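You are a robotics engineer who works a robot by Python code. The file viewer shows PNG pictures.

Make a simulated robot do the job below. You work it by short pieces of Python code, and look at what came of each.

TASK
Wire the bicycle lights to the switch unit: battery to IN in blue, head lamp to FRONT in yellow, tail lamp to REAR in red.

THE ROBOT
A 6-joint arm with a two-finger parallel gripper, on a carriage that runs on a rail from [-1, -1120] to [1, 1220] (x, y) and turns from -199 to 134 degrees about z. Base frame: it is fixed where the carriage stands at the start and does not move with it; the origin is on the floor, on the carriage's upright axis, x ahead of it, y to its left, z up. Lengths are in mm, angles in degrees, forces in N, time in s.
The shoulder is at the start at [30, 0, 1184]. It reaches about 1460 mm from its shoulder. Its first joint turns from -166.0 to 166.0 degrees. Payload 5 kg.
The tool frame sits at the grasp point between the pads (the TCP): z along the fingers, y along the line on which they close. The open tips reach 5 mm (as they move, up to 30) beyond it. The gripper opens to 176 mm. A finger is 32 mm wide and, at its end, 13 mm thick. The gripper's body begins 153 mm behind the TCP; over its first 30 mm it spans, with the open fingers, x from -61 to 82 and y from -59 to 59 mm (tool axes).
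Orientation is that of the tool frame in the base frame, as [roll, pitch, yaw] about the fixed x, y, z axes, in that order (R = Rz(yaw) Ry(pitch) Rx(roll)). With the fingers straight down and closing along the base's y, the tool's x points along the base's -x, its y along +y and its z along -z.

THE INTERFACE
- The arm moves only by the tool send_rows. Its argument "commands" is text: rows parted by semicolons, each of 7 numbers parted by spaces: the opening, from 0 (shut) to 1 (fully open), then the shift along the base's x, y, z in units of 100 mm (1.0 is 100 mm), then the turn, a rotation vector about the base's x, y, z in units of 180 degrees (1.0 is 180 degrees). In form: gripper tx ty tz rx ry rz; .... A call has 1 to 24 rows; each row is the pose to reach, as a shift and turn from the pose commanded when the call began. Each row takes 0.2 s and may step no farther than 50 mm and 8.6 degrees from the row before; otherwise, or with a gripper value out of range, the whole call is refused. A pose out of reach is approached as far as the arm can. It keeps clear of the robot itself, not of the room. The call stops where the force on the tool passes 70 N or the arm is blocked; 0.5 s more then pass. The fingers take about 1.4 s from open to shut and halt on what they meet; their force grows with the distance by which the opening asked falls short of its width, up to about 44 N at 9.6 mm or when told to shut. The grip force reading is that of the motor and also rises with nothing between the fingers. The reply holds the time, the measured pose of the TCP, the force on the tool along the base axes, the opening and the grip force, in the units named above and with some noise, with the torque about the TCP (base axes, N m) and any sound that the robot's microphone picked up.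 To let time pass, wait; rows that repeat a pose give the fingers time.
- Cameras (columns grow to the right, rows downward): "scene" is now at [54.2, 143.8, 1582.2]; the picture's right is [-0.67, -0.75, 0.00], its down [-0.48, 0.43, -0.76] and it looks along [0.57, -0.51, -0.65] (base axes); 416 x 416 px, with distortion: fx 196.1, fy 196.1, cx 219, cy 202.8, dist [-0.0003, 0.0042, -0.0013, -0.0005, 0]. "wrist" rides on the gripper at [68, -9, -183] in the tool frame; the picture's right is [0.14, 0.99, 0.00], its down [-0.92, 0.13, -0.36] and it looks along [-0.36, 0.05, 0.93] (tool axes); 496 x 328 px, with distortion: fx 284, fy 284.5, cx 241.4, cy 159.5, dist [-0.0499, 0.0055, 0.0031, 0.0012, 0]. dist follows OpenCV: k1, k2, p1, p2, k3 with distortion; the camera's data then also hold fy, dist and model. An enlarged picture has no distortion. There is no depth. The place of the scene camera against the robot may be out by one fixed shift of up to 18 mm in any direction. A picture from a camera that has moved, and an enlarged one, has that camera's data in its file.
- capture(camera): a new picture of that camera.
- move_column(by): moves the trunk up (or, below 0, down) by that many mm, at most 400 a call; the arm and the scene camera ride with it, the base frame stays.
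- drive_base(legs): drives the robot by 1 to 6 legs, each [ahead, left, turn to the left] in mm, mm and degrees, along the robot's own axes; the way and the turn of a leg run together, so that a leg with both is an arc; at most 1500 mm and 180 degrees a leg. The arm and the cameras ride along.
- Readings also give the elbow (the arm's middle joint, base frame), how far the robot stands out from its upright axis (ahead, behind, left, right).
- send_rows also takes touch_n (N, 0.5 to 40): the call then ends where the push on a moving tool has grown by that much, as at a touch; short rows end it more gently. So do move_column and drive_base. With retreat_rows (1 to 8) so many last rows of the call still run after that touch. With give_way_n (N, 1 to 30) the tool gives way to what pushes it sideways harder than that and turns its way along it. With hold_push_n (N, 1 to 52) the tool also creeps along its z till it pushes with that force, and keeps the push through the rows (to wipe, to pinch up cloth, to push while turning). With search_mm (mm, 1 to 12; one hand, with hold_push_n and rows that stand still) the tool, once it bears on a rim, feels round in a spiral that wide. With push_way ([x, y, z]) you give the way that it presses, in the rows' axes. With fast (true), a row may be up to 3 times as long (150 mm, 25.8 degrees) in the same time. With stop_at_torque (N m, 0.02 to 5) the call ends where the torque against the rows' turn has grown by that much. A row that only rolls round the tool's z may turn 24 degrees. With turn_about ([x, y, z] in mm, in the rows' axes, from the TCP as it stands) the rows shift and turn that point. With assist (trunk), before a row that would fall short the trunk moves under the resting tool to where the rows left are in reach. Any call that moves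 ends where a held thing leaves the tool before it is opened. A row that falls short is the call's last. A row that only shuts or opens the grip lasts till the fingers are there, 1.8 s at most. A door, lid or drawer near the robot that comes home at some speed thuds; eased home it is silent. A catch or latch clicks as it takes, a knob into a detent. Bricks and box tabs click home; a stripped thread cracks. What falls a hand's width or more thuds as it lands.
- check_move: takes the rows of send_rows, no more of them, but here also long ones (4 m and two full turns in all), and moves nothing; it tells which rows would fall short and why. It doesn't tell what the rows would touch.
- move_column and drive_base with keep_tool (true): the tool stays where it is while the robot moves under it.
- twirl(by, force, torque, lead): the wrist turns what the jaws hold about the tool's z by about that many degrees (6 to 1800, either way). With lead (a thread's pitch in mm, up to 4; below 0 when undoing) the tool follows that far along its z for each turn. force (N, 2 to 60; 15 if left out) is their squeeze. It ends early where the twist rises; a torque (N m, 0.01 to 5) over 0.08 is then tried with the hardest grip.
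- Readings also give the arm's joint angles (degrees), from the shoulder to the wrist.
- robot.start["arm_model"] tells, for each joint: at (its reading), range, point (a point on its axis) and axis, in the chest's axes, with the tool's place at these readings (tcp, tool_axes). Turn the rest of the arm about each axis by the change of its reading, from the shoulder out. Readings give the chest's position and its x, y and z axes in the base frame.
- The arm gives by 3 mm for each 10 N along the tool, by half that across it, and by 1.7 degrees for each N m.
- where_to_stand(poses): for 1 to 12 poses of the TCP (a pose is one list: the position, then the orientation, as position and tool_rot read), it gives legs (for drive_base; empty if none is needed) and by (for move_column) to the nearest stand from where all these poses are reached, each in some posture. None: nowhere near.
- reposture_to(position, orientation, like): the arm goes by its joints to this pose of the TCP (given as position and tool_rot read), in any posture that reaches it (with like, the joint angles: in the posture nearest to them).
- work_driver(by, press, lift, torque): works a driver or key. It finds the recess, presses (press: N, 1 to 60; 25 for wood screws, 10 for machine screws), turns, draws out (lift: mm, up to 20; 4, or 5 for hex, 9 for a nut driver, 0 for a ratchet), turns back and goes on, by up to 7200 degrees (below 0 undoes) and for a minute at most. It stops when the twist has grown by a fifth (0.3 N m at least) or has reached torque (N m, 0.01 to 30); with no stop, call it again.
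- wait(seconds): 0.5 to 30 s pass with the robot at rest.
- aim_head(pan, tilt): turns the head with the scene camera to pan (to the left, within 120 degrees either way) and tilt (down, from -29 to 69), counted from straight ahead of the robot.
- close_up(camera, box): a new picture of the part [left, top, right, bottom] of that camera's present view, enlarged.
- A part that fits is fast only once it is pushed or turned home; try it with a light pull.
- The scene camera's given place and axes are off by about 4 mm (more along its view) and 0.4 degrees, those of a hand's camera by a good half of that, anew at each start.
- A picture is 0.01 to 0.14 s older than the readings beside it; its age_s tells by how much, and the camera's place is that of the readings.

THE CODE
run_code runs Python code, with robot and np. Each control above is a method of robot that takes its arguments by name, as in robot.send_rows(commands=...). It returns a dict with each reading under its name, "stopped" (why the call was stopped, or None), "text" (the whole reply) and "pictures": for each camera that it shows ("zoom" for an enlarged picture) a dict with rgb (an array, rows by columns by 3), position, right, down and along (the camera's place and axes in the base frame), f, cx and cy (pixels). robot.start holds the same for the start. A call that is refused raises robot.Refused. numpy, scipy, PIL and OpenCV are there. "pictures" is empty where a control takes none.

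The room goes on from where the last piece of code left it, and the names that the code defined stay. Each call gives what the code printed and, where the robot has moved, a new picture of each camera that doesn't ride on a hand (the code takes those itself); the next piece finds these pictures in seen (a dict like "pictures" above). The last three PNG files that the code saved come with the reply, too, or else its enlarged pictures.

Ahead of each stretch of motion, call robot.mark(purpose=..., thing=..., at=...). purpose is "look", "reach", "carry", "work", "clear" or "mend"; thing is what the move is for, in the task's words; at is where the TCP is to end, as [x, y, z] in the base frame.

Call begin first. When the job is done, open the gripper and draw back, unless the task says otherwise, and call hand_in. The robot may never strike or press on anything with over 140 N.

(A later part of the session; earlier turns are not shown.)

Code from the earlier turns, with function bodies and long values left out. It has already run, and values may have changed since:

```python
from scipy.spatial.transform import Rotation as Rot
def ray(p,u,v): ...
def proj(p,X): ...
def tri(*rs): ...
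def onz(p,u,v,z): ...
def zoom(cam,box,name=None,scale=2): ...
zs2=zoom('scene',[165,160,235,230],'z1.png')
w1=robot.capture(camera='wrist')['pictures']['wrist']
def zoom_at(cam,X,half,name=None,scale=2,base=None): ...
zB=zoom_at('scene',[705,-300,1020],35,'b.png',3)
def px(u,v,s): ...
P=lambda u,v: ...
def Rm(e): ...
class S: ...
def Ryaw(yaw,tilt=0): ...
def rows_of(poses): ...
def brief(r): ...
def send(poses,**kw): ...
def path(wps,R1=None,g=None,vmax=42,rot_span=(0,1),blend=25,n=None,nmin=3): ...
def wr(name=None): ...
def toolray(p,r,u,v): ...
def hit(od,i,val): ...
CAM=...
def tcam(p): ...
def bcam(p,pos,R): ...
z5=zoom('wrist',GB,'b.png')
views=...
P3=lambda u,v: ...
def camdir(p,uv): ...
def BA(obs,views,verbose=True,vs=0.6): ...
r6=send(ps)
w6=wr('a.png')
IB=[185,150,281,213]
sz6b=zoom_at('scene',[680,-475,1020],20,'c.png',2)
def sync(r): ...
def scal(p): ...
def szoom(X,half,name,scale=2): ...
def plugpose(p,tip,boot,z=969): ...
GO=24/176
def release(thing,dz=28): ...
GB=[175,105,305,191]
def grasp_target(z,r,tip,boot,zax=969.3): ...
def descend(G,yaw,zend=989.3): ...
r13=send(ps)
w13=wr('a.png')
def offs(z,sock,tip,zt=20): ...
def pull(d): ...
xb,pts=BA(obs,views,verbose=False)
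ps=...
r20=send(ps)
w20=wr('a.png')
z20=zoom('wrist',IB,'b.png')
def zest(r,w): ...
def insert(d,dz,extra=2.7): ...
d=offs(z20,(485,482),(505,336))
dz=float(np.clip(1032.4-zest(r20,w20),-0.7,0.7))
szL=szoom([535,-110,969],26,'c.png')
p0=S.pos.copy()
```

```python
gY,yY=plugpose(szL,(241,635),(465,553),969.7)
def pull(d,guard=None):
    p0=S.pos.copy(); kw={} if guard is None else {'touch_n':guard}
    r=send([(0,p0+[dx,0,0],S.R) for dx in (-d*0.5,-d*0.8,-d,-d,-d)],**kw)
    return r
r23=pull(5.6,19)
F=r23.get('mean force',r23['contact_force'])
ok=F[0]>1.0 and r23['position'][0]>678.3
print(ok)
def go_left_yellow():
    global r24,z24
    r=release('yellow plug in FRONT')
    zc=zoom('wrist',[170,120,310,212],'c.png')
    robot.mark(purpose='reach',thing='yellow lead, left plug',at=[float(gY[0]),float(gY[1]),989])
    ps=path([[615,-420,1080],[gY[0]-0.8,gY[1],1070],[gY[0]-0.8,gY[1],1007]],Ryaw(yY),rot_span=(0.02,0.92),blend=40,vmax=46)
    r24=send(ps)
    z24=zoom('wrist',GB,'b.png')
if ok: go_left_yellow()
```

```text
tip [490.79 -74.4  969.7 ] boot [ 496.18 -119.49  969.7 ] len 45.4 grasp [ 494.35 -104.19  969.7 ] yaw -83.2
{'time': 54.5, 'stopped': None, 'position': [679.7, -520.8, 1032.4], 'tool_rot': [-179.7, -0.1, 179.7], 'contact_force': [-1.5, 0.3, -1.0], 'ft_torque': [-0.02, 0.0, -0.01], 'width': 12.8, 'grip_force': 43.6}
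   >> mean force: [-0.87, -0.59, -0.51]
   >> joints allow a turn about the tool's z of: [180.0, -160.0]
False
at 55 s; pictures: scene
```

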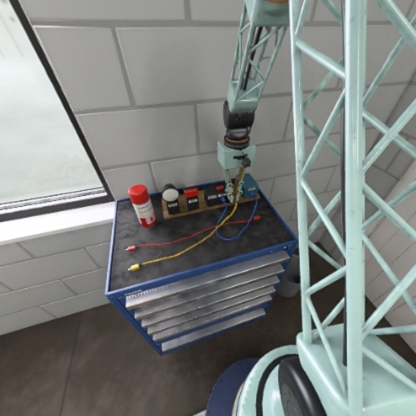

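```python
p0=S.pos.copy()
r23=send([(0,p0+[dx,0,0],S.R) for dx in (-1.2,-1.2,-1.2)])
F=r23.get('mean force',r23['contact_force'])
ok=F[0]>1.0 and r23['position'][0]>678.3
print(ok)
if ok: go_left_yellow()
```

```text
{'time': 55.2, 'stopped': None, 'position': [679.6, -520.7, 1032.3], 'tool_rot': [-179.7, 0.2, 179.7], 'contact_force': [4.3, -2.2, -1.5], 'ft_torque': [-0.07, -0.07, -0.04], 'width': 12.8, 'grip_force': 44.0}
   >> mean force: [4.59, -1.82, -1.2]
   >> joints allow a turn about the tool's z of: [180.0, -160.0]
True
{'time': 57.2, 'stopped': None, 'position': [672.4, -519.5, 1060.9], 'tool_rot': [-179.8, 0.0, 179.7], 'contact_force': [-1.5, -0.4, 0.7], 'ft_torque': [0.0, -0.03, 0.03], 'width': 23.3, 'grip_force': 0.1}
   >> joints allow a turn about the tool's z of: [180.0, -160.0]
{'time': 60.9, 'stopped': None, 'position': [492.3, -105.6, 1006.1], 'tool_rot': [-179.9, 0.0, -82.9], 'contact_force': [0.3, -1.4, 1.2], 'ft_torque': [0.05, -0.03, 0.01], 'width': 23.3, 'grip_force': 0.2}
   >> joints allow a turn about the tool's z of: [230.0, -110.0]
at 61 s; pictures: scene, c.png, b.png
```

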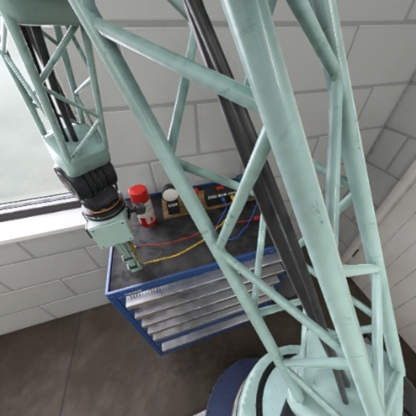

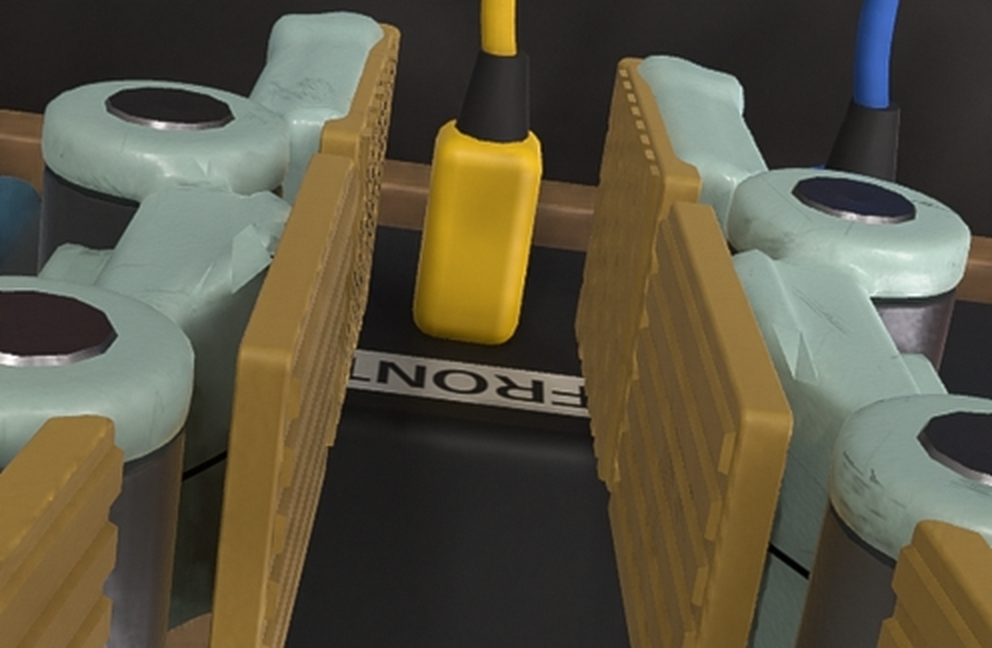

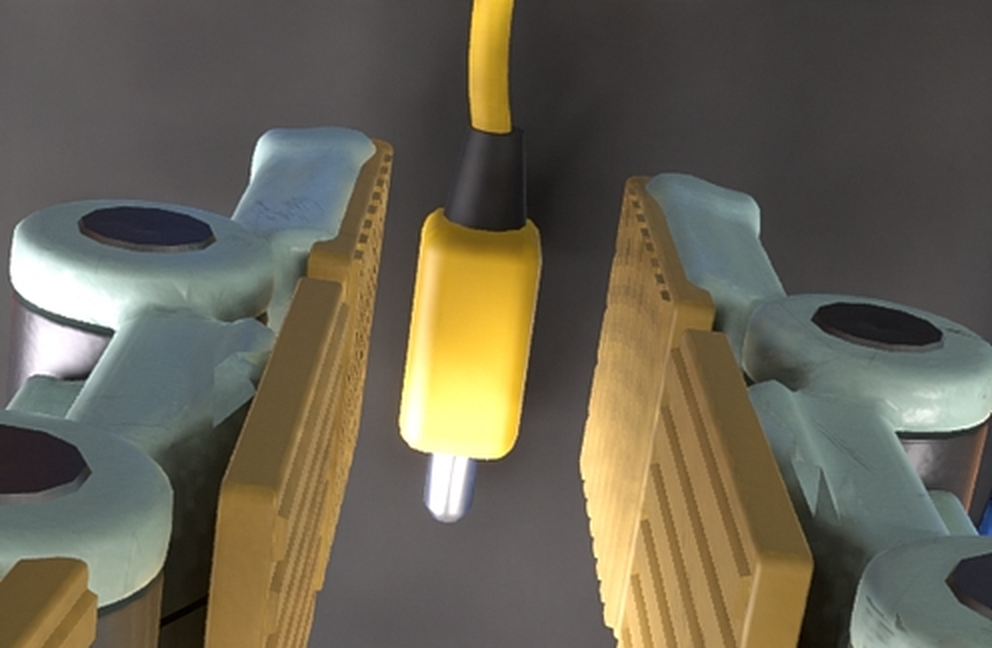

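```python
def wcal(p,pos,R):
    q=dict(p); Rw=Rot.from_rotvec(np.radians(xb[9:12])).as_matrix()
    q['position']=np.array(pos)+R@(CAM['position']+xb[6:9])
    for k in('right','down','along'): q[k]=R@Rw@CAM[k]
    return q
print('lens',tri(ray(wcal(w1,*views['w1']),*P(497,318)),ray(scal(zB),*P3(368,491)),ray(scal(zs2),*P(277,261))))
print('tail lens',tri(ray(wcal(w6,*views['w6']),*P(828,522)),ray(scal(zB),*P3(750,465)),ray(scal(zs2),*P(460,212))))
print('knuckle',tri(ray(wcal(z5,*views['w6']),*P(220,279)),ray(scal(sz6b),*P(557,434))),tri(ray(wcal(z5,*views['w6']),*P(807,358)),ray(scal(sz6b),*P(325,485))))
print('knuckle2',tri(ray(wcal(z5,*views['w6']),*P(95,517)),ray(scal(sz6b),*P(574,233))))
G,yaw=grasp_target(z24,r24,(445,521),(492,131),969.7)
```

```text
lens (array([ 711.11, -261.25, 1072.58]), [0.7, 0.48, 0.24])
tail lens (array([ 704.33, -345.49, 1061.82]), [2.36, 1.96, 0.9])
knuckle (array([ 635.74, -498.64, 1052.09]), [0.29, 0.29]) (array([ 636.45, -450.96, 1051.04]), [0.24, 0.24])
knuckle2 (array([ 635.48, -499.7 , 1101.8 ]), [0.4, 0.4])
len 45.2 off [-0.19 -1.66  0.  ] -> [ 495.18 -103.8  1007.  ] -82.17685636471278
at 61 s; pictures: none, as the robot has not moved
```

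```python
G=G+Ryaw(yaw)@np.array([0.7,0,0])
r25=descend(G,yaw,989.8)
if r25['stopped'] is None:
    r26=send([(0,S.pos,S.R)])
    z26=zoom('wrist',GB,'a.png'); zg=zest(r26,z26); print('grip z',zg)
    if 11.5<r26['width']<14.5:
        robot.mark(purpose='carry',thing='yellow plug to head lamp',at=[679,-261,1033])
        ps=path([[499,-110,1040],[560,-225,1070],[632,-261,1035],[656,-261,1033.3]],Ryaw(179.7),vmax=32,rot_span=(0.1,0.88),blend=24)
        r27=send(ps)
        z27=zoom('wrist',IB,'b.png'); print(zest(r27,z27))
        sz27=szoom([580,-350,975],80,'c.png')
```

```text
{'time': 62.2, 'stopped': None, 'position': [495.7, -103.7, 989.2], 'tool_rot': [-179.9, 0.0, -82.1], 'contact_force': [0.3, 1.1, 0.1], 'ft_torque': [-0.03, 0.03, 0.01], 'width': 23.3, 'grip_force': 0.1}
   >> joints allow a turn about the tool's z of: [230.0, -110.0]
{'time': 63.0, 'stopped': None, 'position': [495.0, -104.6, 990.8], 'tool_rot': [-179.9, 0.0, -82.1], 'contact_force': [0.7, 0.6, 0.2], 'ft_torque': [0.03, -0.02, -0.02], 'width': 12.8, 'grip_force': 43.3}
   >> mean force: [-0.12, 0.23, 0.04]
   >> joints allow a turn about the tool's z of: [230.0, -110.0]
grip z 990.1500000000001
{'time': 67.2, 'stopped': None, 'position': [655.3, -261.1, 1033.8], 'tool_rot': [-179.9, -0.1, -180.0], 'contact_force': [0.6, 1.1, -0.7], 'ft_torque': [0.0, 0.01, -0.01], 'width': 13.0, 'grip_force': 43.9}
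   >> joints allow a turn about the tool's z of: [150.0, -180.0]
1033.4
at 67 s; pictures: scene, a.png, b.png, c.png
```

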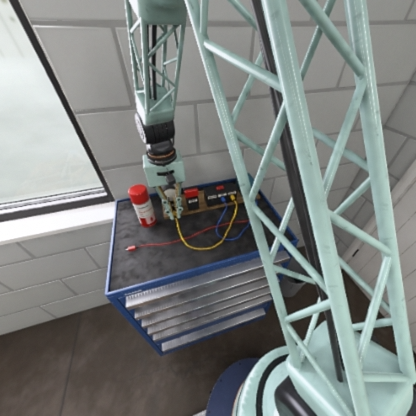

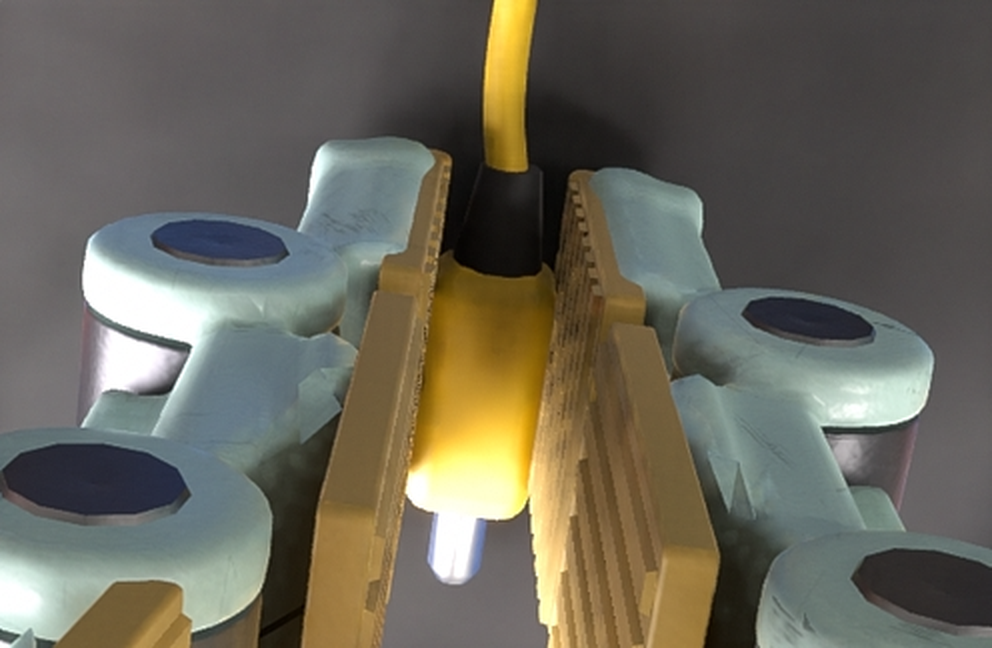

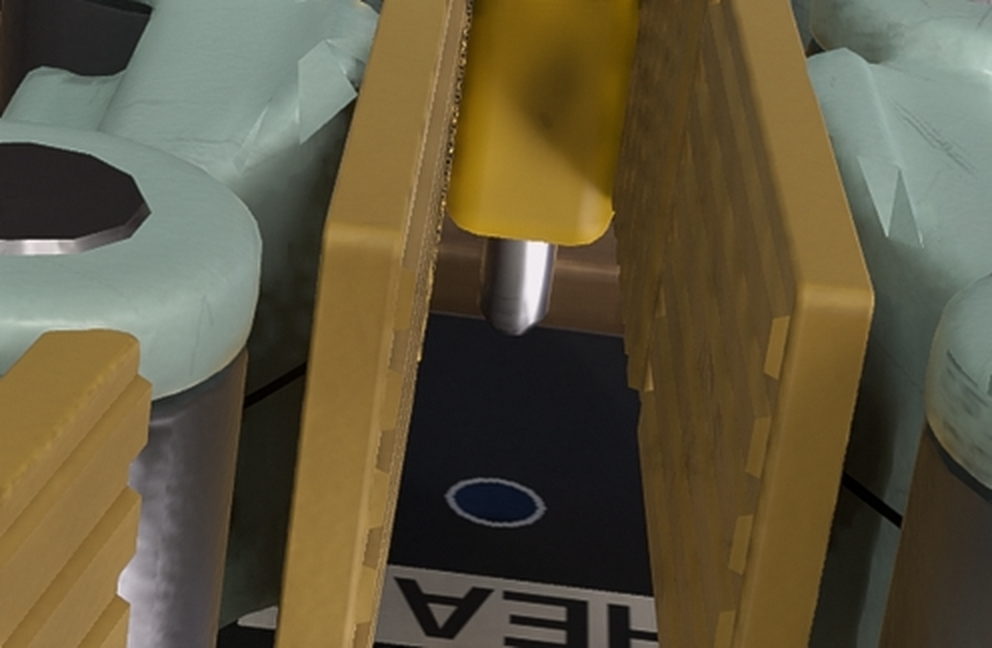

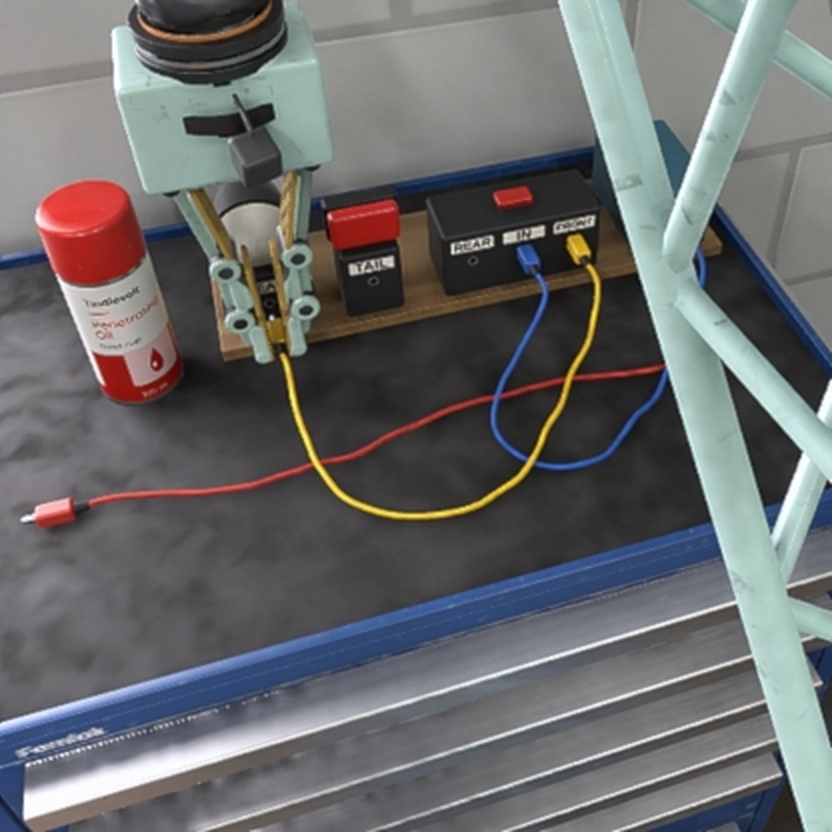

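```python
d=offs(z27,(495,502),(513,330))
robot.mark(purpose='work',thing='yellow plug into head lamp',at=[680,-261,1033])
r28=insert(d,-0.4,extra=4.5); print(S.pos)
z28=zoom('wrist',IB,'b.png')
szL=szoom([570,-110,969],26,'c.png')
```

```text
socket [-44.76   0.59  20.  ] tip [-29.66   0.06  20.  ] diff [-15.11   0.53   0.  ]
{'time': 69.8, 'stopped': None, 'position': [679.5, -260.6, 1033.8], 'tool_rot': [-179.8, -0.4, -180.0], 'contact_force': [-14.1, -0.4, 3.9], 'ft_torque': [0.01, 0.15, -0.04], 'width': 13.0, 'grip_force': 43.5}
   >> joints allow a turn about the tool's z of: [150.0, -180.0]
   >> heard: snap
[ 685.11 -260.62 1032.9 ]
at 70 s; pictures: scene, b.png, c.png
```

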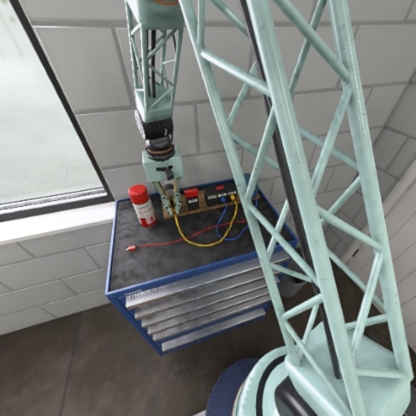

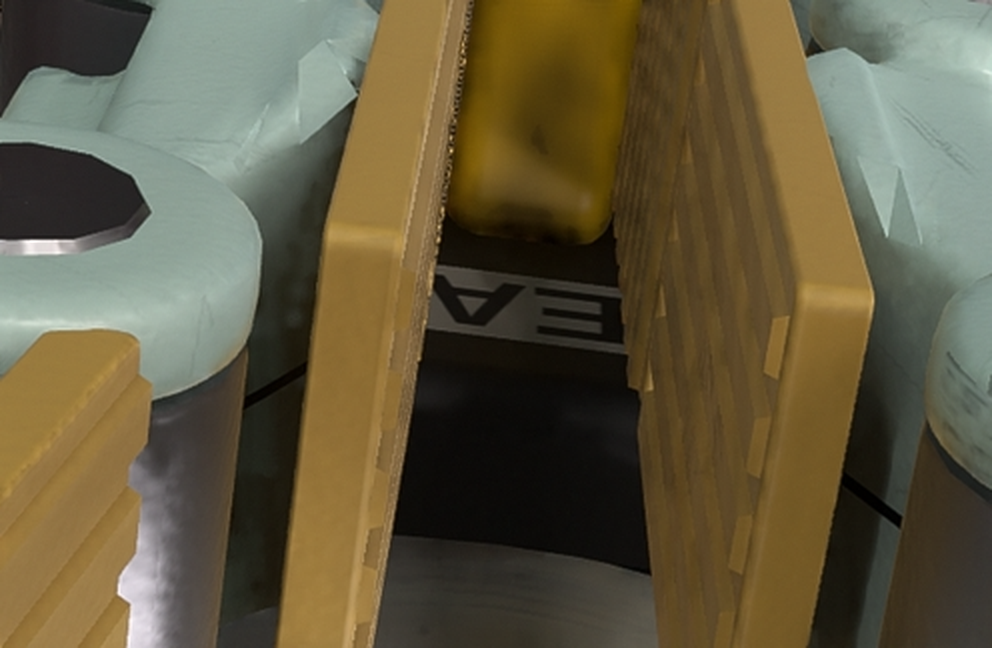

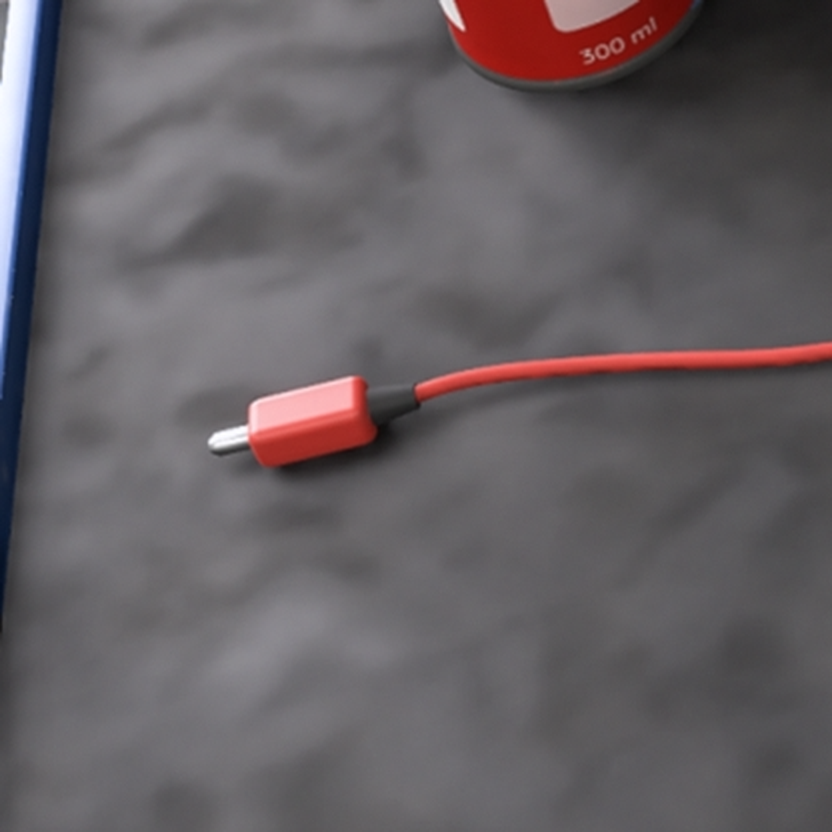

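```python
gR,yR=plugpose(szL,(207,446),(417,395),969.7)
r29=pull(6.4,20)
F=r29.get('mean force',r29['contact_force'])
ok=F[0]>1.0 and r29['position'][0]>678.3
print(ok)
def go_left_red():
    global r30,z30
    r=release('yellow plug in head lamp')
    zc=zoom('wrist',[170,120,310,212],'c.png')
    robot.mark(purpose='reach',thing='red lead, left plug',at=[float(gR[0]),float(gR[1]),990])
    ps=path([[592,-235,1070],[gR[0],gR[1],1058],[gR[0],gR[1],1007]],Ryaw(yR),rot_span=(0.1,0.95),blend=32,vmax=40)
    r30=send(ps)
    z30=zoom('wrist',GB,'b.png')
if ok: go_left_red()
```

```text
tip [575.93 -64.64 969.7 ] boot [ 575.78 -110.46  969.7 ] len 45.8 grasp [575.83 -94.85 969.7 ] yaw -90.2
{'time': 71.0, 'stopped': None, 'position': [679.2, -260.5, 1033.5], 'tool_rot': [-179.8, 0.3, 180.0], 'contact_force': [2.3, -1.2, 2.9], 'ft_torque': [-0.03, -0.06, -0.02], 'width': 13.0, 'grip_force': 43.9}
   >> mean force: [2.44, -1.13, 2.1]
   >> joints allow a turn about the tool's z of: [150.0, -180.0]
True
{'time': 72.4, 'stopped': None, 'position': [673.2, -261.9, 1060.3], 'tool_rot': [180.0, 0.0, -180.0], 'contact_force': [0.3, 0.3, 1.0], 'ft_torque': [0.07, -0.04, 0.01], 'width': 23.6, 'grip_force': 0.1}
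   >> joints allow a turn about the tool's z of: [150.0, -180.0]
{'time': 76.1, 'stopped': None, 'position': [574.7, -93.9, 1006.6], 'tool_rot': [-180.0, -0.2, -89.9], 'contact_force': [0.0, -0.4, -0.1], 'ft_torque': [-0.02, 0.01, -0.02], 'width': 23.6, 'grip_force': 0.0}
   >> joints allow a turn about the tool's z of: [230.0, -110.0]
at 76 s; pictures: scene, c.png, b.png
```

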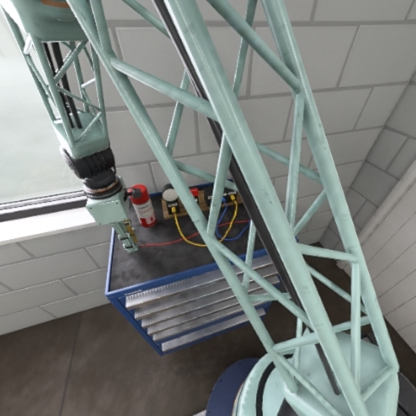

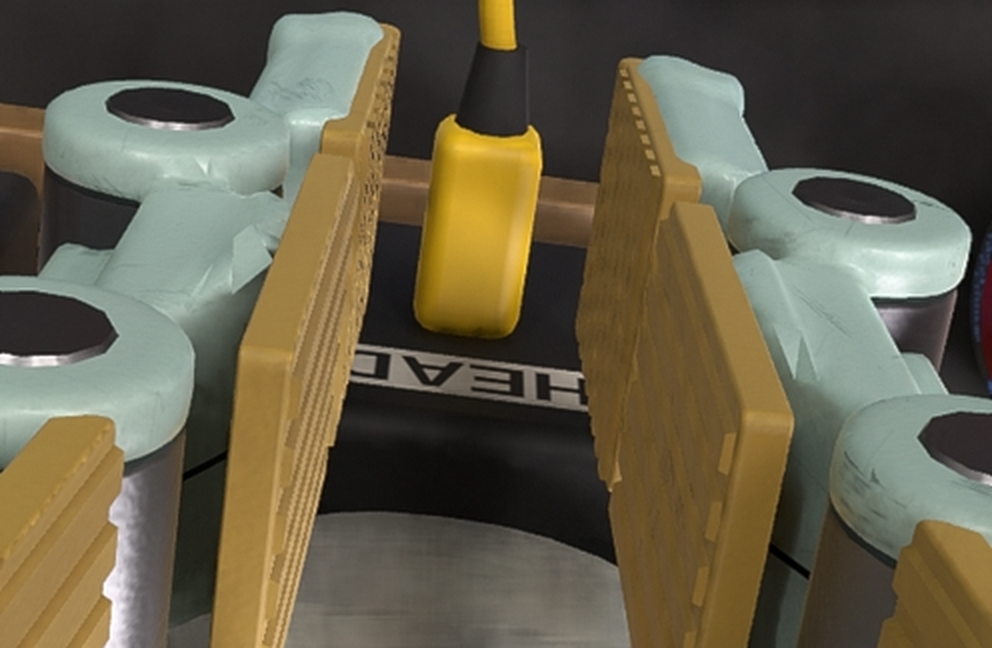

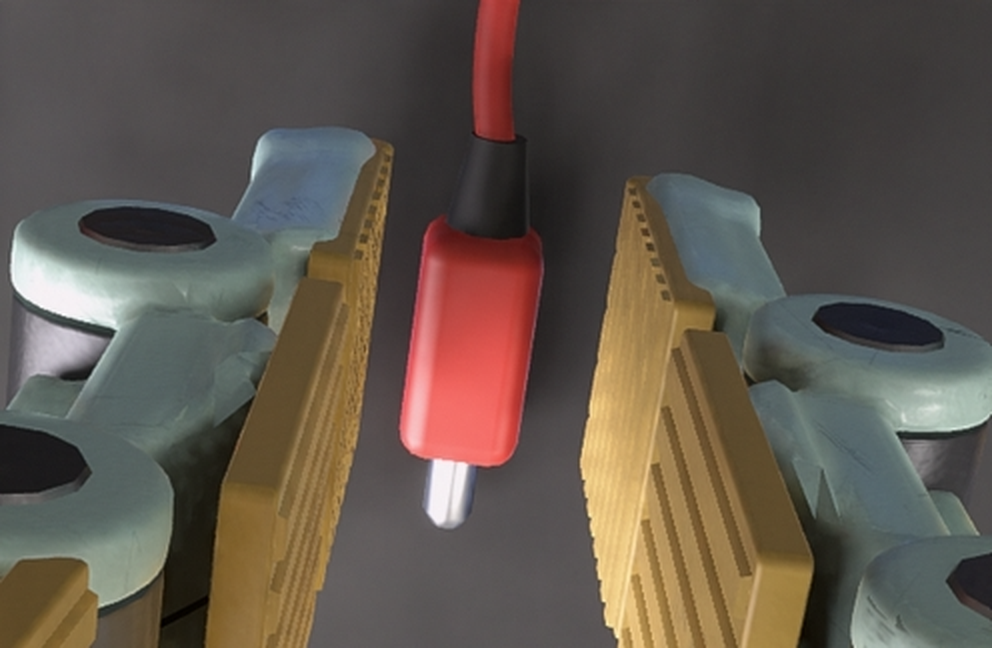

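```python
G,yaw=grasp_target(z30,r30,(445,528),(495,138),969.7)
G=G+Ryaw(yaw)@np.array([0.9,0,0])
r31=descend(G,yaw,989.6)
if r31['stopped'] is None:
    r32=send([(0,S.pos,S.R)])
    z32=zoom('wrist',GB,'a.png'); zg=zest(r32,z32); print('grip z',zg)
    if 11.5<r32['width']<14.5:
        robot.mark(purpose='carry',thing='red plug to tail lamp',at=[679,-346,1033])
        ps=path([[577,-102,1035],[590,-215,1072],[612,-320,1062],[636,-345.5,1034],[656,-345.5,1033.2]],Ryaw(179.6),vmax=32,rot_span=(0.15,0.85),blend=24)
        r33=send(ps)
        z33=zoom('wrist',IB,'b.png'); print(zest(r33,z33))
        sz33=szoom([580,-380,975],70,'c.png')
```

```text
len 45.5 off [-1.14 -1.33  0.  ] -> [ 577.16  -93.71 1007.  ] -89.5658879340534
{'time': 77.6, 'stopped': None, 'position': [576.9, -93.9, 988.6], 'tool_rot': [-179.9, -0.1, -89.5], 'contact_force': [0.0, 0.4, 0.2], 'ft_torque': [-0.01, 0.01, -0.01], 'width': 23.6, 'grip_force': 0.1}
   >> joints allow a turn about the tool's z of: [230.0, -110.0]
{'time': 78.3, 'stopped': None, 'position': [576.8, -93.9, 988.7], 'tool_rot': [-179.9, -0.1, -89.5], 'contact_force': [-0.1, 0.9, 0.2], 'ft_torque': [-0.02, -0.01, -0.01], 'width': 12.8, 'grip_force': 43.6}
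   >> mean force: [0.2, -0.06, -0.06]
   >> joints allow a turn about the tool's z of: [230.0, -110.0]
grip z 989.4000000000001
{'time': 82.6, 'stopped': None, 'position': [656.2, -346.5, 1031.5], 'tool_rot': [-180.0, 0.1, 179.9], 'contact_force': [0.3, 0.8, -0.3], 'ft_torque': [0.01, -0.03, -0.01], 'width': 13.6, 'grip_force': 43.6}
   >> joints allow a turn about the tool's z of: [160.0, -180.0]
1031.55
at 83 s; pictures: scene, a.png, b.png, c.png
```

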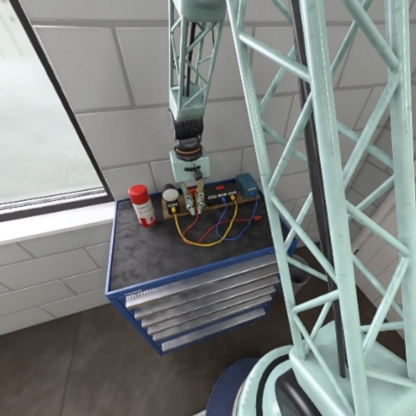

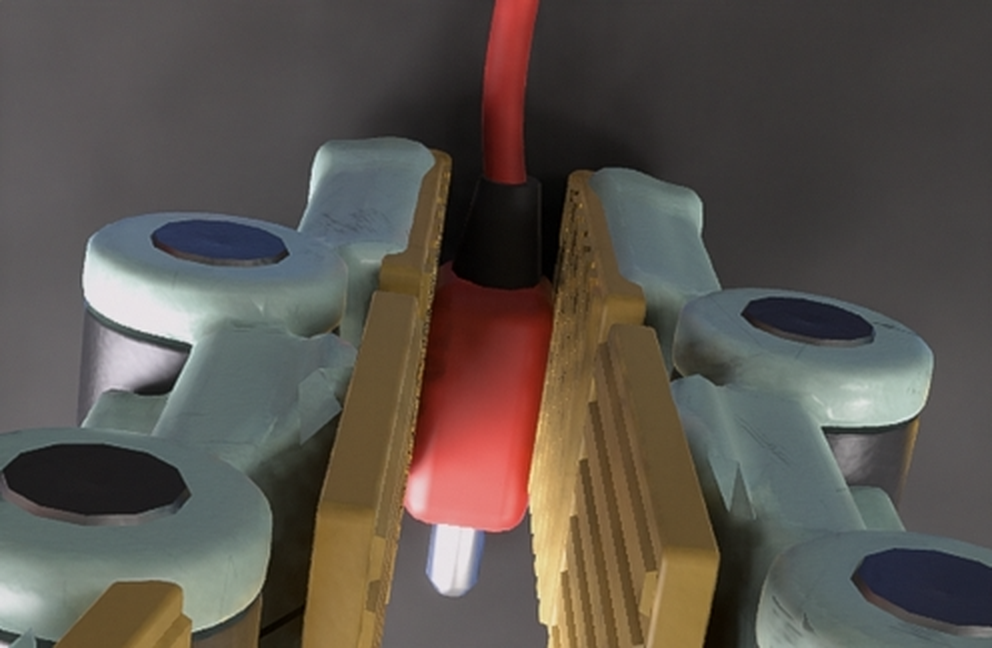

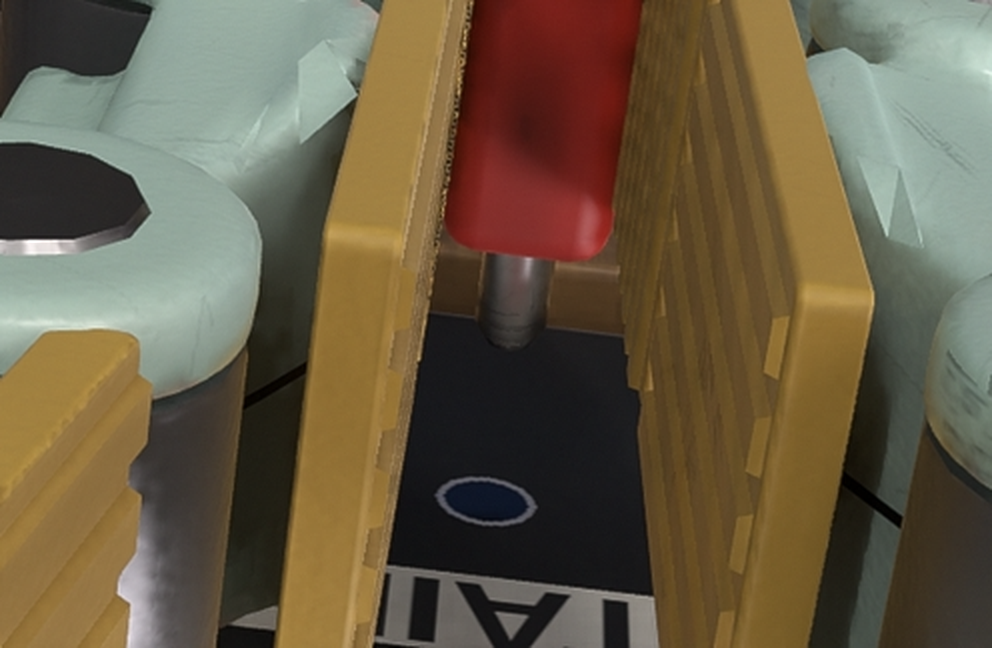

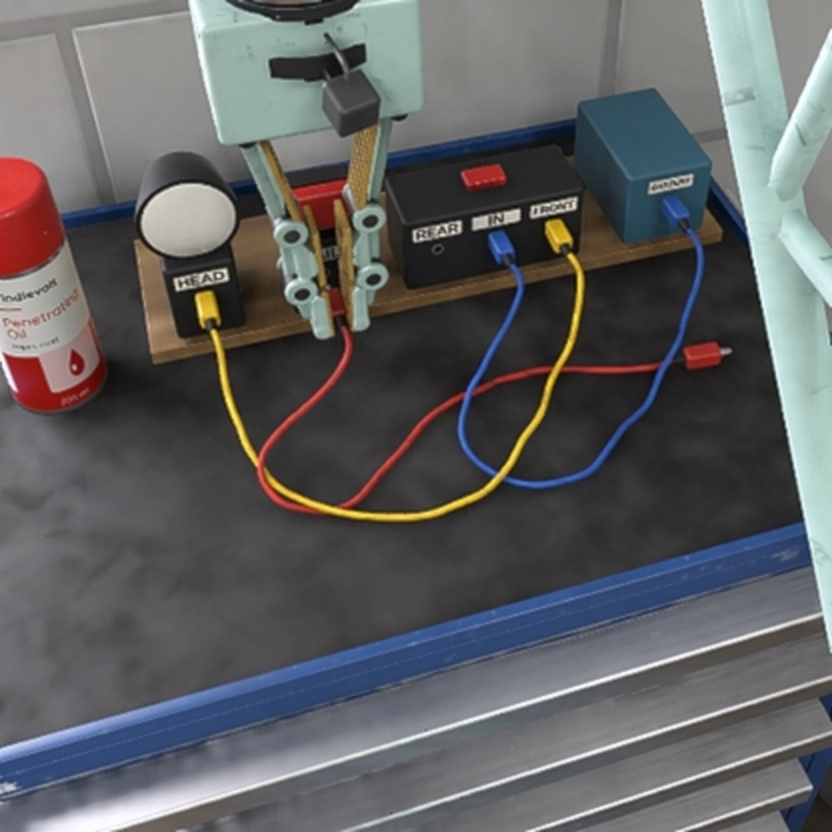

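```python
d=offs(z33,(486,501),(509,345))
robot.mark(purpose='work',thing='red plug into tail lamp',at=[679,-346,1032])
r34=insert(d,0.1,extra=4.5); print(S.pos)
z34=zoom('wrist',IB,'b.png')
szR=szoom([580,-580,969],20,'c.png')
```

```text
socket [-44.77  -0.13  20.  ] tip [-30.97  -0.08  20.  ] diff [-13.8   -0.05   0.  ]
{'time': 85.3, 'stopped': None, 'position': [678.5, -344.8, 1032.2], 'tool_rot': [-180.0, -0.4, 179.8], 'contact_force': [-11.5, 0.6, 1.6], 'ft_torque': [0.04, 0.25, -0.01], 'width': 12.7, 'grip_force': 43.3}
   >> joints allow a turn about the tool's z of: [160.0, -180.0]
   >> heard: snap
[ 683.8 -345.7 1033.3]
at 85 s; pictures: scene, b.png, c.png
```

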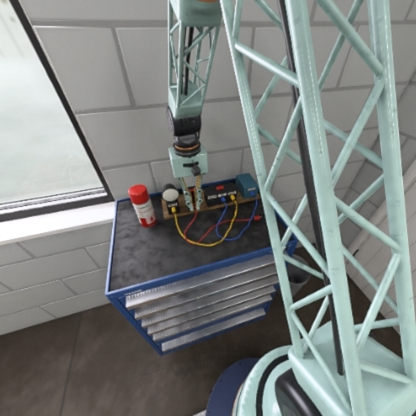

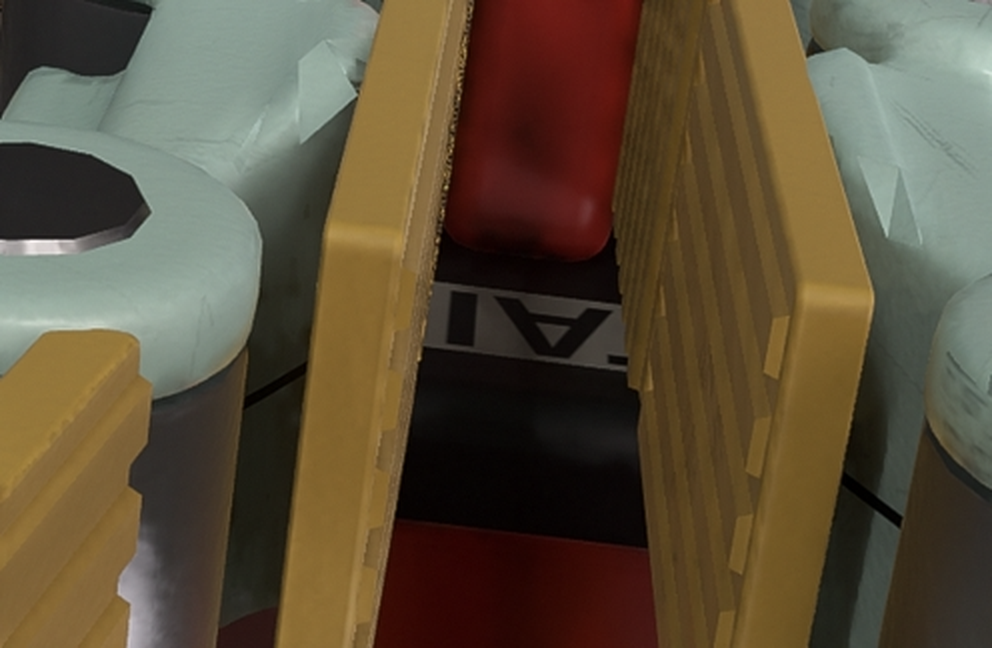

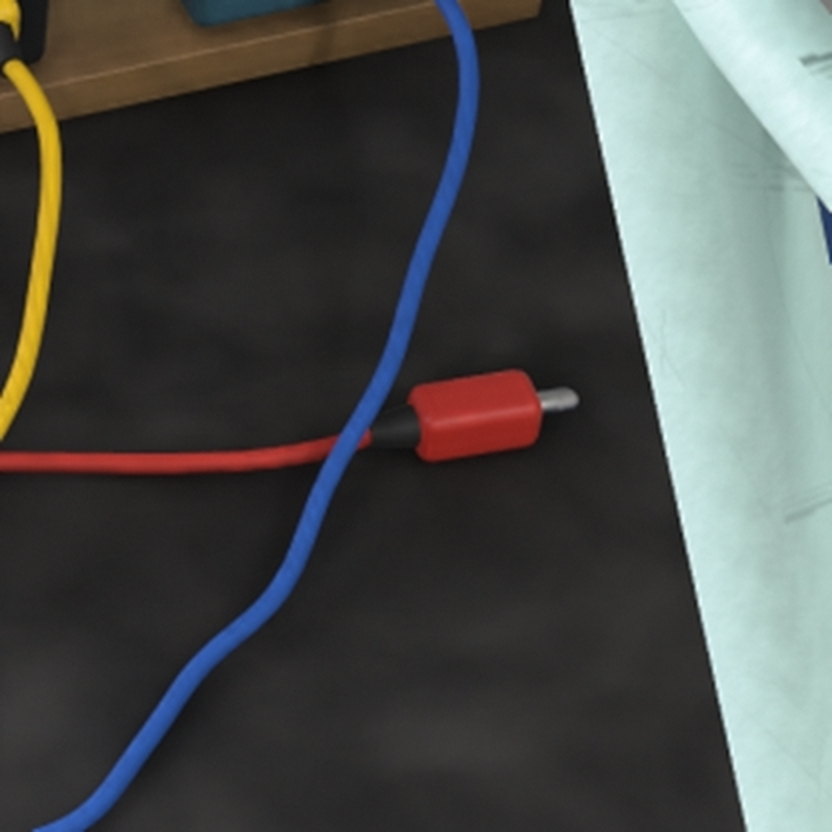

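```python
gR,yR=plugpose(szR,(578,398),(371,436),969)
def curve(pts_,n=200):
    a=np.array(pts_,float); s=np.r_[0,np.cumsum(np.linalg.norm(np.diff(a,axis=0),axis=1))]
    t=np.linspace(0,s[-1],n); return np.stack([np.interp(t,s,a[:,i]) for i in range(2)],1)
wc=wcal(w20,r20['position'],Rm(r20['tool_rot']))
sc=[ray(szR,*P(*uv)) for uv in curve([(445,0),(468,70),(460,160),(425,260),(395,360),(345,445),(310,520),(280,590),(200,670)])]
for uv in [(226,230),(245,190),(275,157),(320,122),(360,85),(400,57),(440,32)]:
    a=ray(wc,*P(*uv)); b=min((tri(a,s_) for s_ in sc),key=lambda t:t[1][0]); print(b)
r35=pull(6.0,17.5)
F=r35.get('mean force',r35['contact_force'])
print(F[0]>1.0 and r35['position'][0]>677.3)
```

```text
tip [ 574.45 -613.87  969.  ] boot [ 577.73 -568.79  969.  ] len 45.2 grasp [ 576.62 -584.05  969.  ] yaw 85.8
(array([ 648.03, -621.63,  996.06]), [0.8, 0.8])
(array([ 628.39, -609.11, 1010.53]), [0.05, 0.05])
(array([ 617.16, -602.85,  998.03]), [0.08, 0.08])
(array([ 603.52, -590.1 ,  984.75]), [0.04, 0.04])
(array([ 588.18, -577.25,  976.4 ]), [0.02, 0.02])
(array([ 575.87, -563.02,  973.27]), [0.02, 0.02])
(array([ 563.98, -549.25,  963.1 ]), [0.07, 0.07])
{'time': 86.5, 'stopped': None, 'position': [678.3, -344.8, 1031.9], 'tool_rot': [-179.9, 0.2, 179.7], 'contact_force': [2.6, -0.9, -0.1], 'ft_torque': [-0.03, -0.05, -0.02], 'width': 12.7, 'grip_force': 44.1}
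   >> mean force: [2.03, -0.35, -0.46]
   >> joints allow a turn about the tool's z of: [160.0, -180.0]
True
at 87 s; pictures: scene
```

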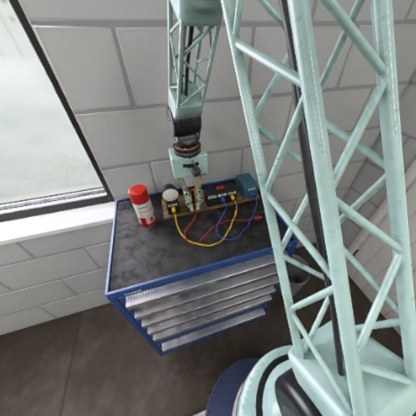

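```python
r=release('red plug in tail lamp')
zc=zoom('wrist',[170,120,310,212],'a.png')
robot.mark(purpose='reach',thing='red lead, right plug',at=[float(gR[0]),float(gR[1]),989])
H=gR+Ryaw(yR)@np.array([-31,0.8,0])
ps=path([[610,-440,1078],[H[0],H[1],1066],[H[0],H[1],1003]],Ryaw(yR),rot_span=(0.02,0.85),blend=30,vmax=42)
r36=send(ps)
z36=zoom('wrist',[165,70,325,176],'b.png')
sz36=szoom([585,-590,985],22,'c.png')
```

```text
{'time': 88.0, 'stopped': None, 'position': [672.9, -347.0, 1061.3], 'tool_rot': [180.0, -0.1, 179.7], 'contact_force': [0.5, -0.1, 0.3], 'ft_torque': [0.0, 0.07, 0.01], 'width': 23.5, 'grip_force': 0.0}
   >> joints allow a turn about the tool's z of: [160.0, -180.0]
{'time': 91.9, 'stopped': None, 'position': [573.8, -615.2, 1001.8], 'tool_rot': [-179.7, -0.3, 85.8], 'contact_force': [0.4, 0.1, -0.1], 'ft_torque': [-0.02, 0.03, 0.02], 'width': 23.5, 'grip_force': 0.0}
   >> joints allow a turn about the tool's z of: [90.0, -240.0]
at 92 s; pictures: scene, a.png, b.png, c.png
```

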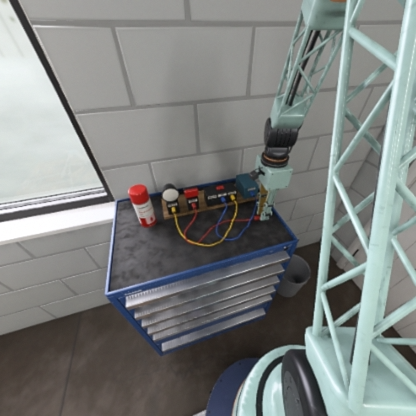

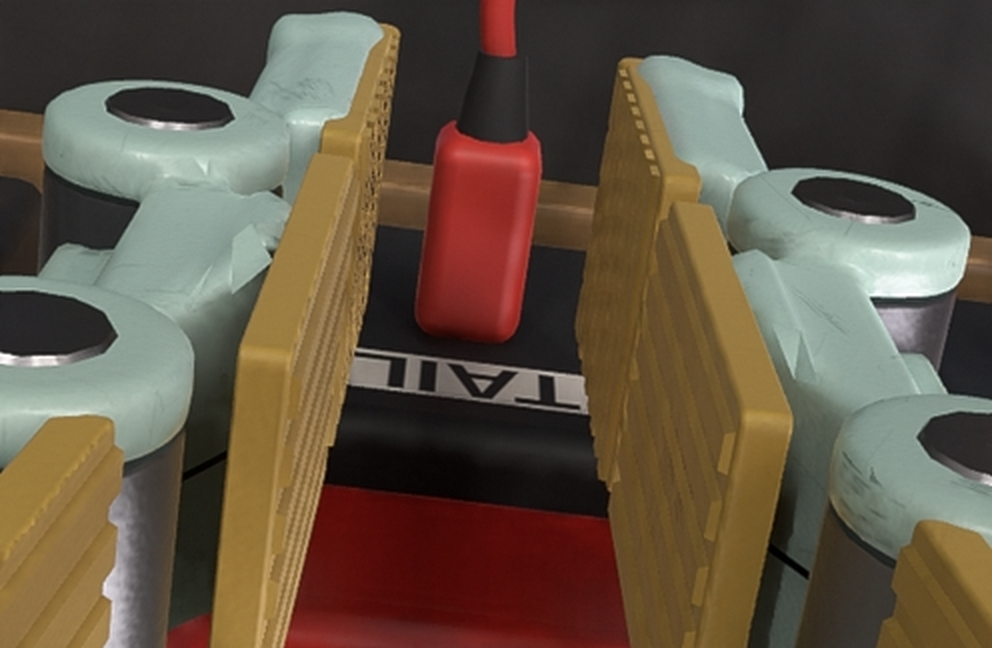

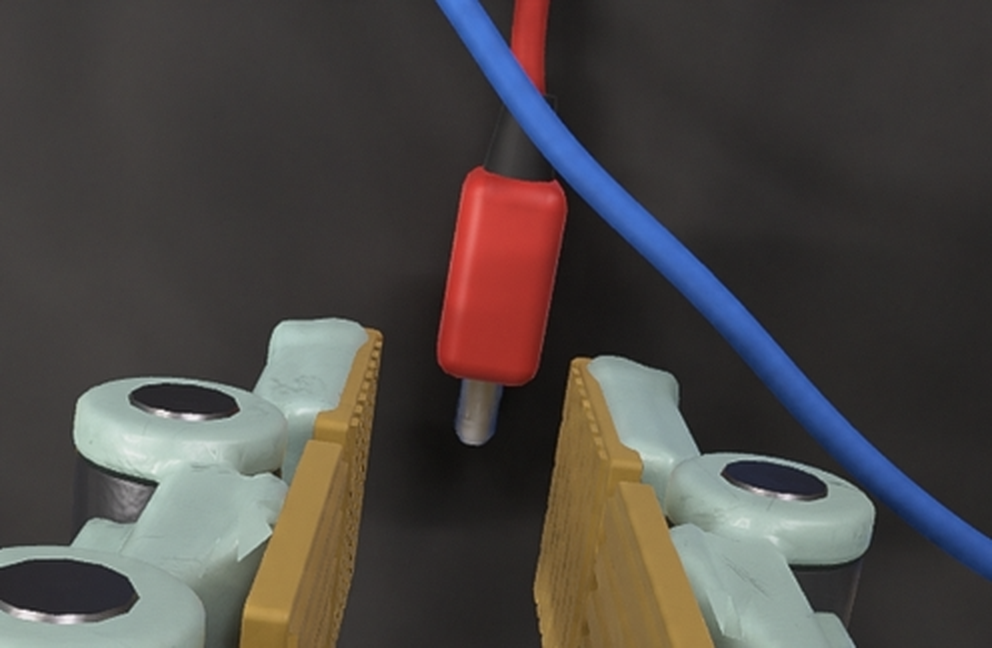

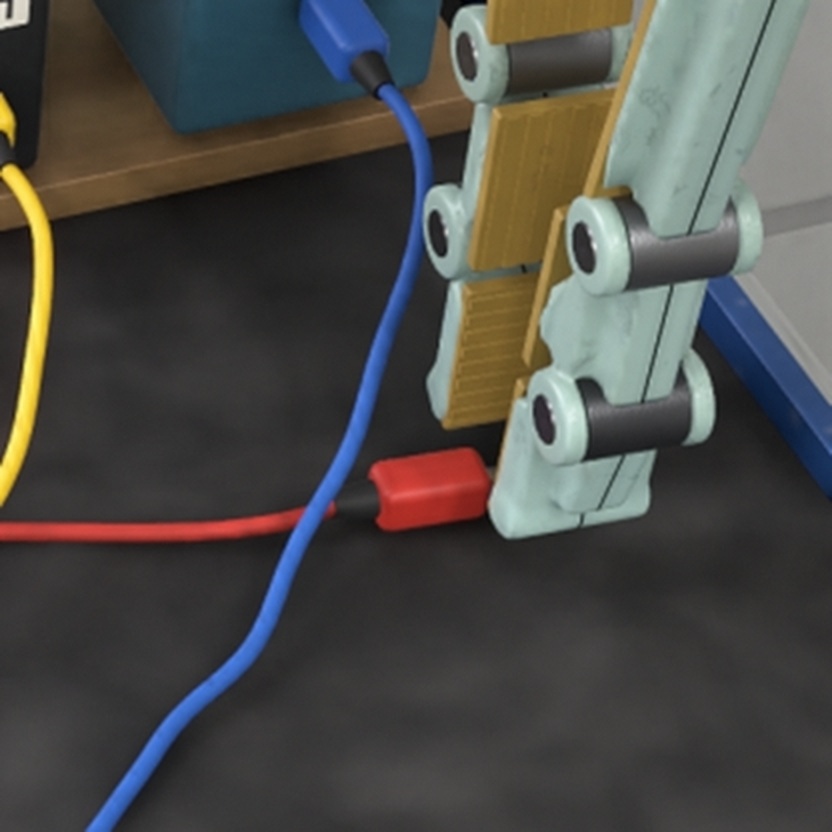

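```python
G,yaw=grasp_target(z36,r36,(473,444),(529,95),969.2)
p0=S.pos.copy(); R1=Ryaw(yaw)
ps=[(GO,np.r_[p0[:2]+(G[:2]-p0[:2])*f,z],R1) for f,z in [(0.02,999),(0.07,995),(0.17,992),(0.32,990.6),(0.48,990.3),(0.64,990.2),(0.79,990.1),(0.92,990),(1,989.9)]]
r37=send(ps,touch_n=4)
z37=zoom('wrist',[165,85,325,191],'b.png')
sz37=szoom([585,-580,985],22,'c.png')
```

```text
len 45.2 off [29.94  2.02  0.  ] -> [ 579.36 -585.31 1003.  ] 85.00063034071384
{'time': 94.0, 'stopped': None, 'position': [579.2, -585.6, 989.5], 'tool_rot': [-179.9, 0.0, 85.3], 'contact_force': [0.1, 0.6, 0.5], 'ft_torque': [0.0, 0.01, -0.02], 'width': 23.5, 'grip_force': 0.0}
   >> joints allow a turn about the tool's z of: [90.0, -250.0]
at 94 s; pictures: scene, b.png, c.png
```

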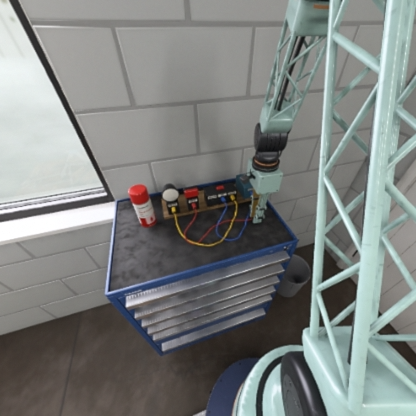

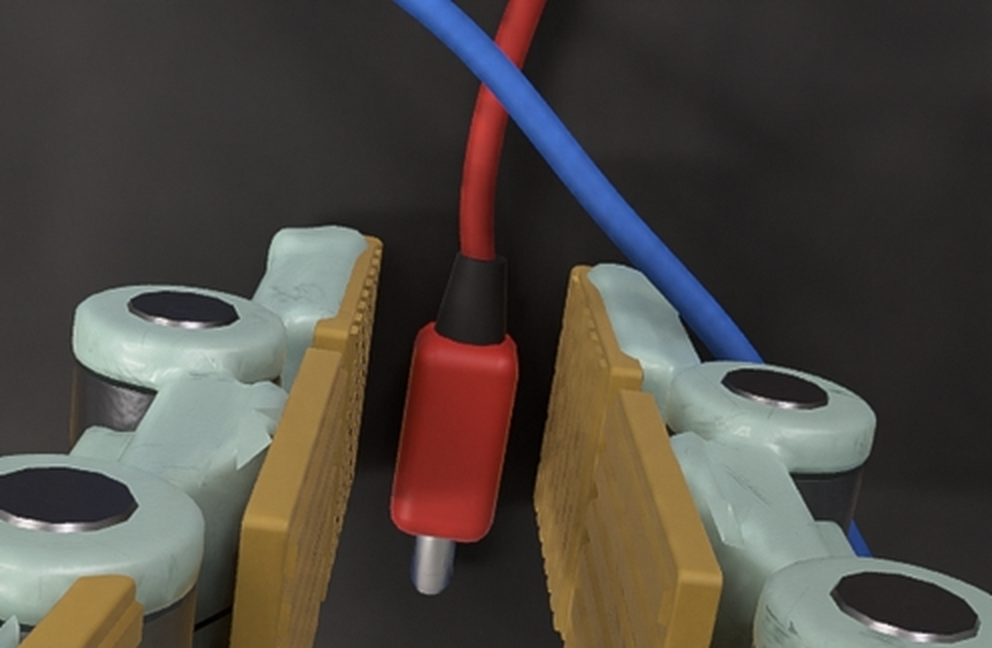

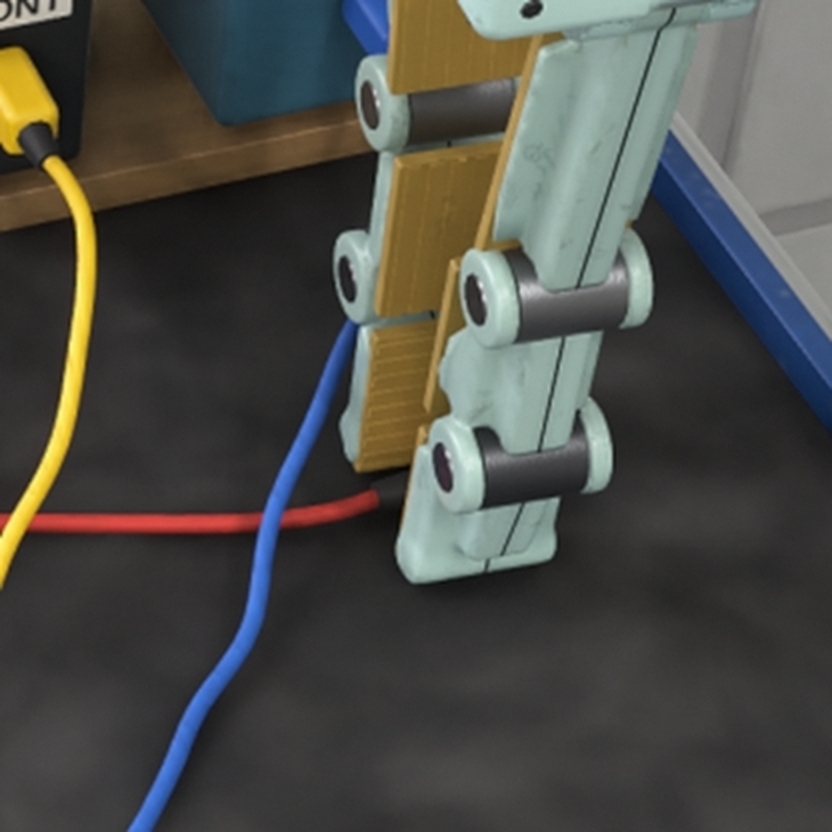

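```python
r38=send([(0,S.pos,S.R)])
z38=zoom('wrist',GB,'a.png'); zg=zest(r38,z38); print('grip z',zg)
if 11.5<r38['width']<14.5:
    robot.mark(purpose='carry',thing='red plug to REAR',at=[679,-431,1033])
    ps=path([[578,-587,1045],[578,-555,1100]],Ryaw(105),vmax=24,rot_span=(0.3,1),blend=24)
    r39=send(ps)
    w39=wr('b.png')
    sz39=szoom([590,-470,1000],55,'c.png')
```

```text
{'time': 94.8, 'stopped': None, 'position': [579.2, -585.7, 989.4], 'tool_rot': [-179.9, -0.1, 85.3], 'contact_force': [-0.1, 0.1, 1.4], 'ft_torque': [-0.02, 0.03, 0.02], 'width': 12.9, 'grip_force': 43.7}
   >> mean force: [0.16, -0.34, -0.13]
   >> joints allow a turn about the tool's z of: [90.0, -250.0]
grip z 989.5
{'time': 96.7, 'stopped': None, 'position': [578.1, -554.9, 1099.3], 'tool_rot': [-179.9, 0.0, 104.8], 'contact_force': [0.1, 0.4, -1.0], 'ft_torque': [-0.01, 0.04, -0.01], 'width': 13.0, 'grip_force': 43.9}
   >> joints allow a turn about the tool's z of: [110.0, -230.0]
at 97 s; pictures: scene, a.png, b.png, c.png
```

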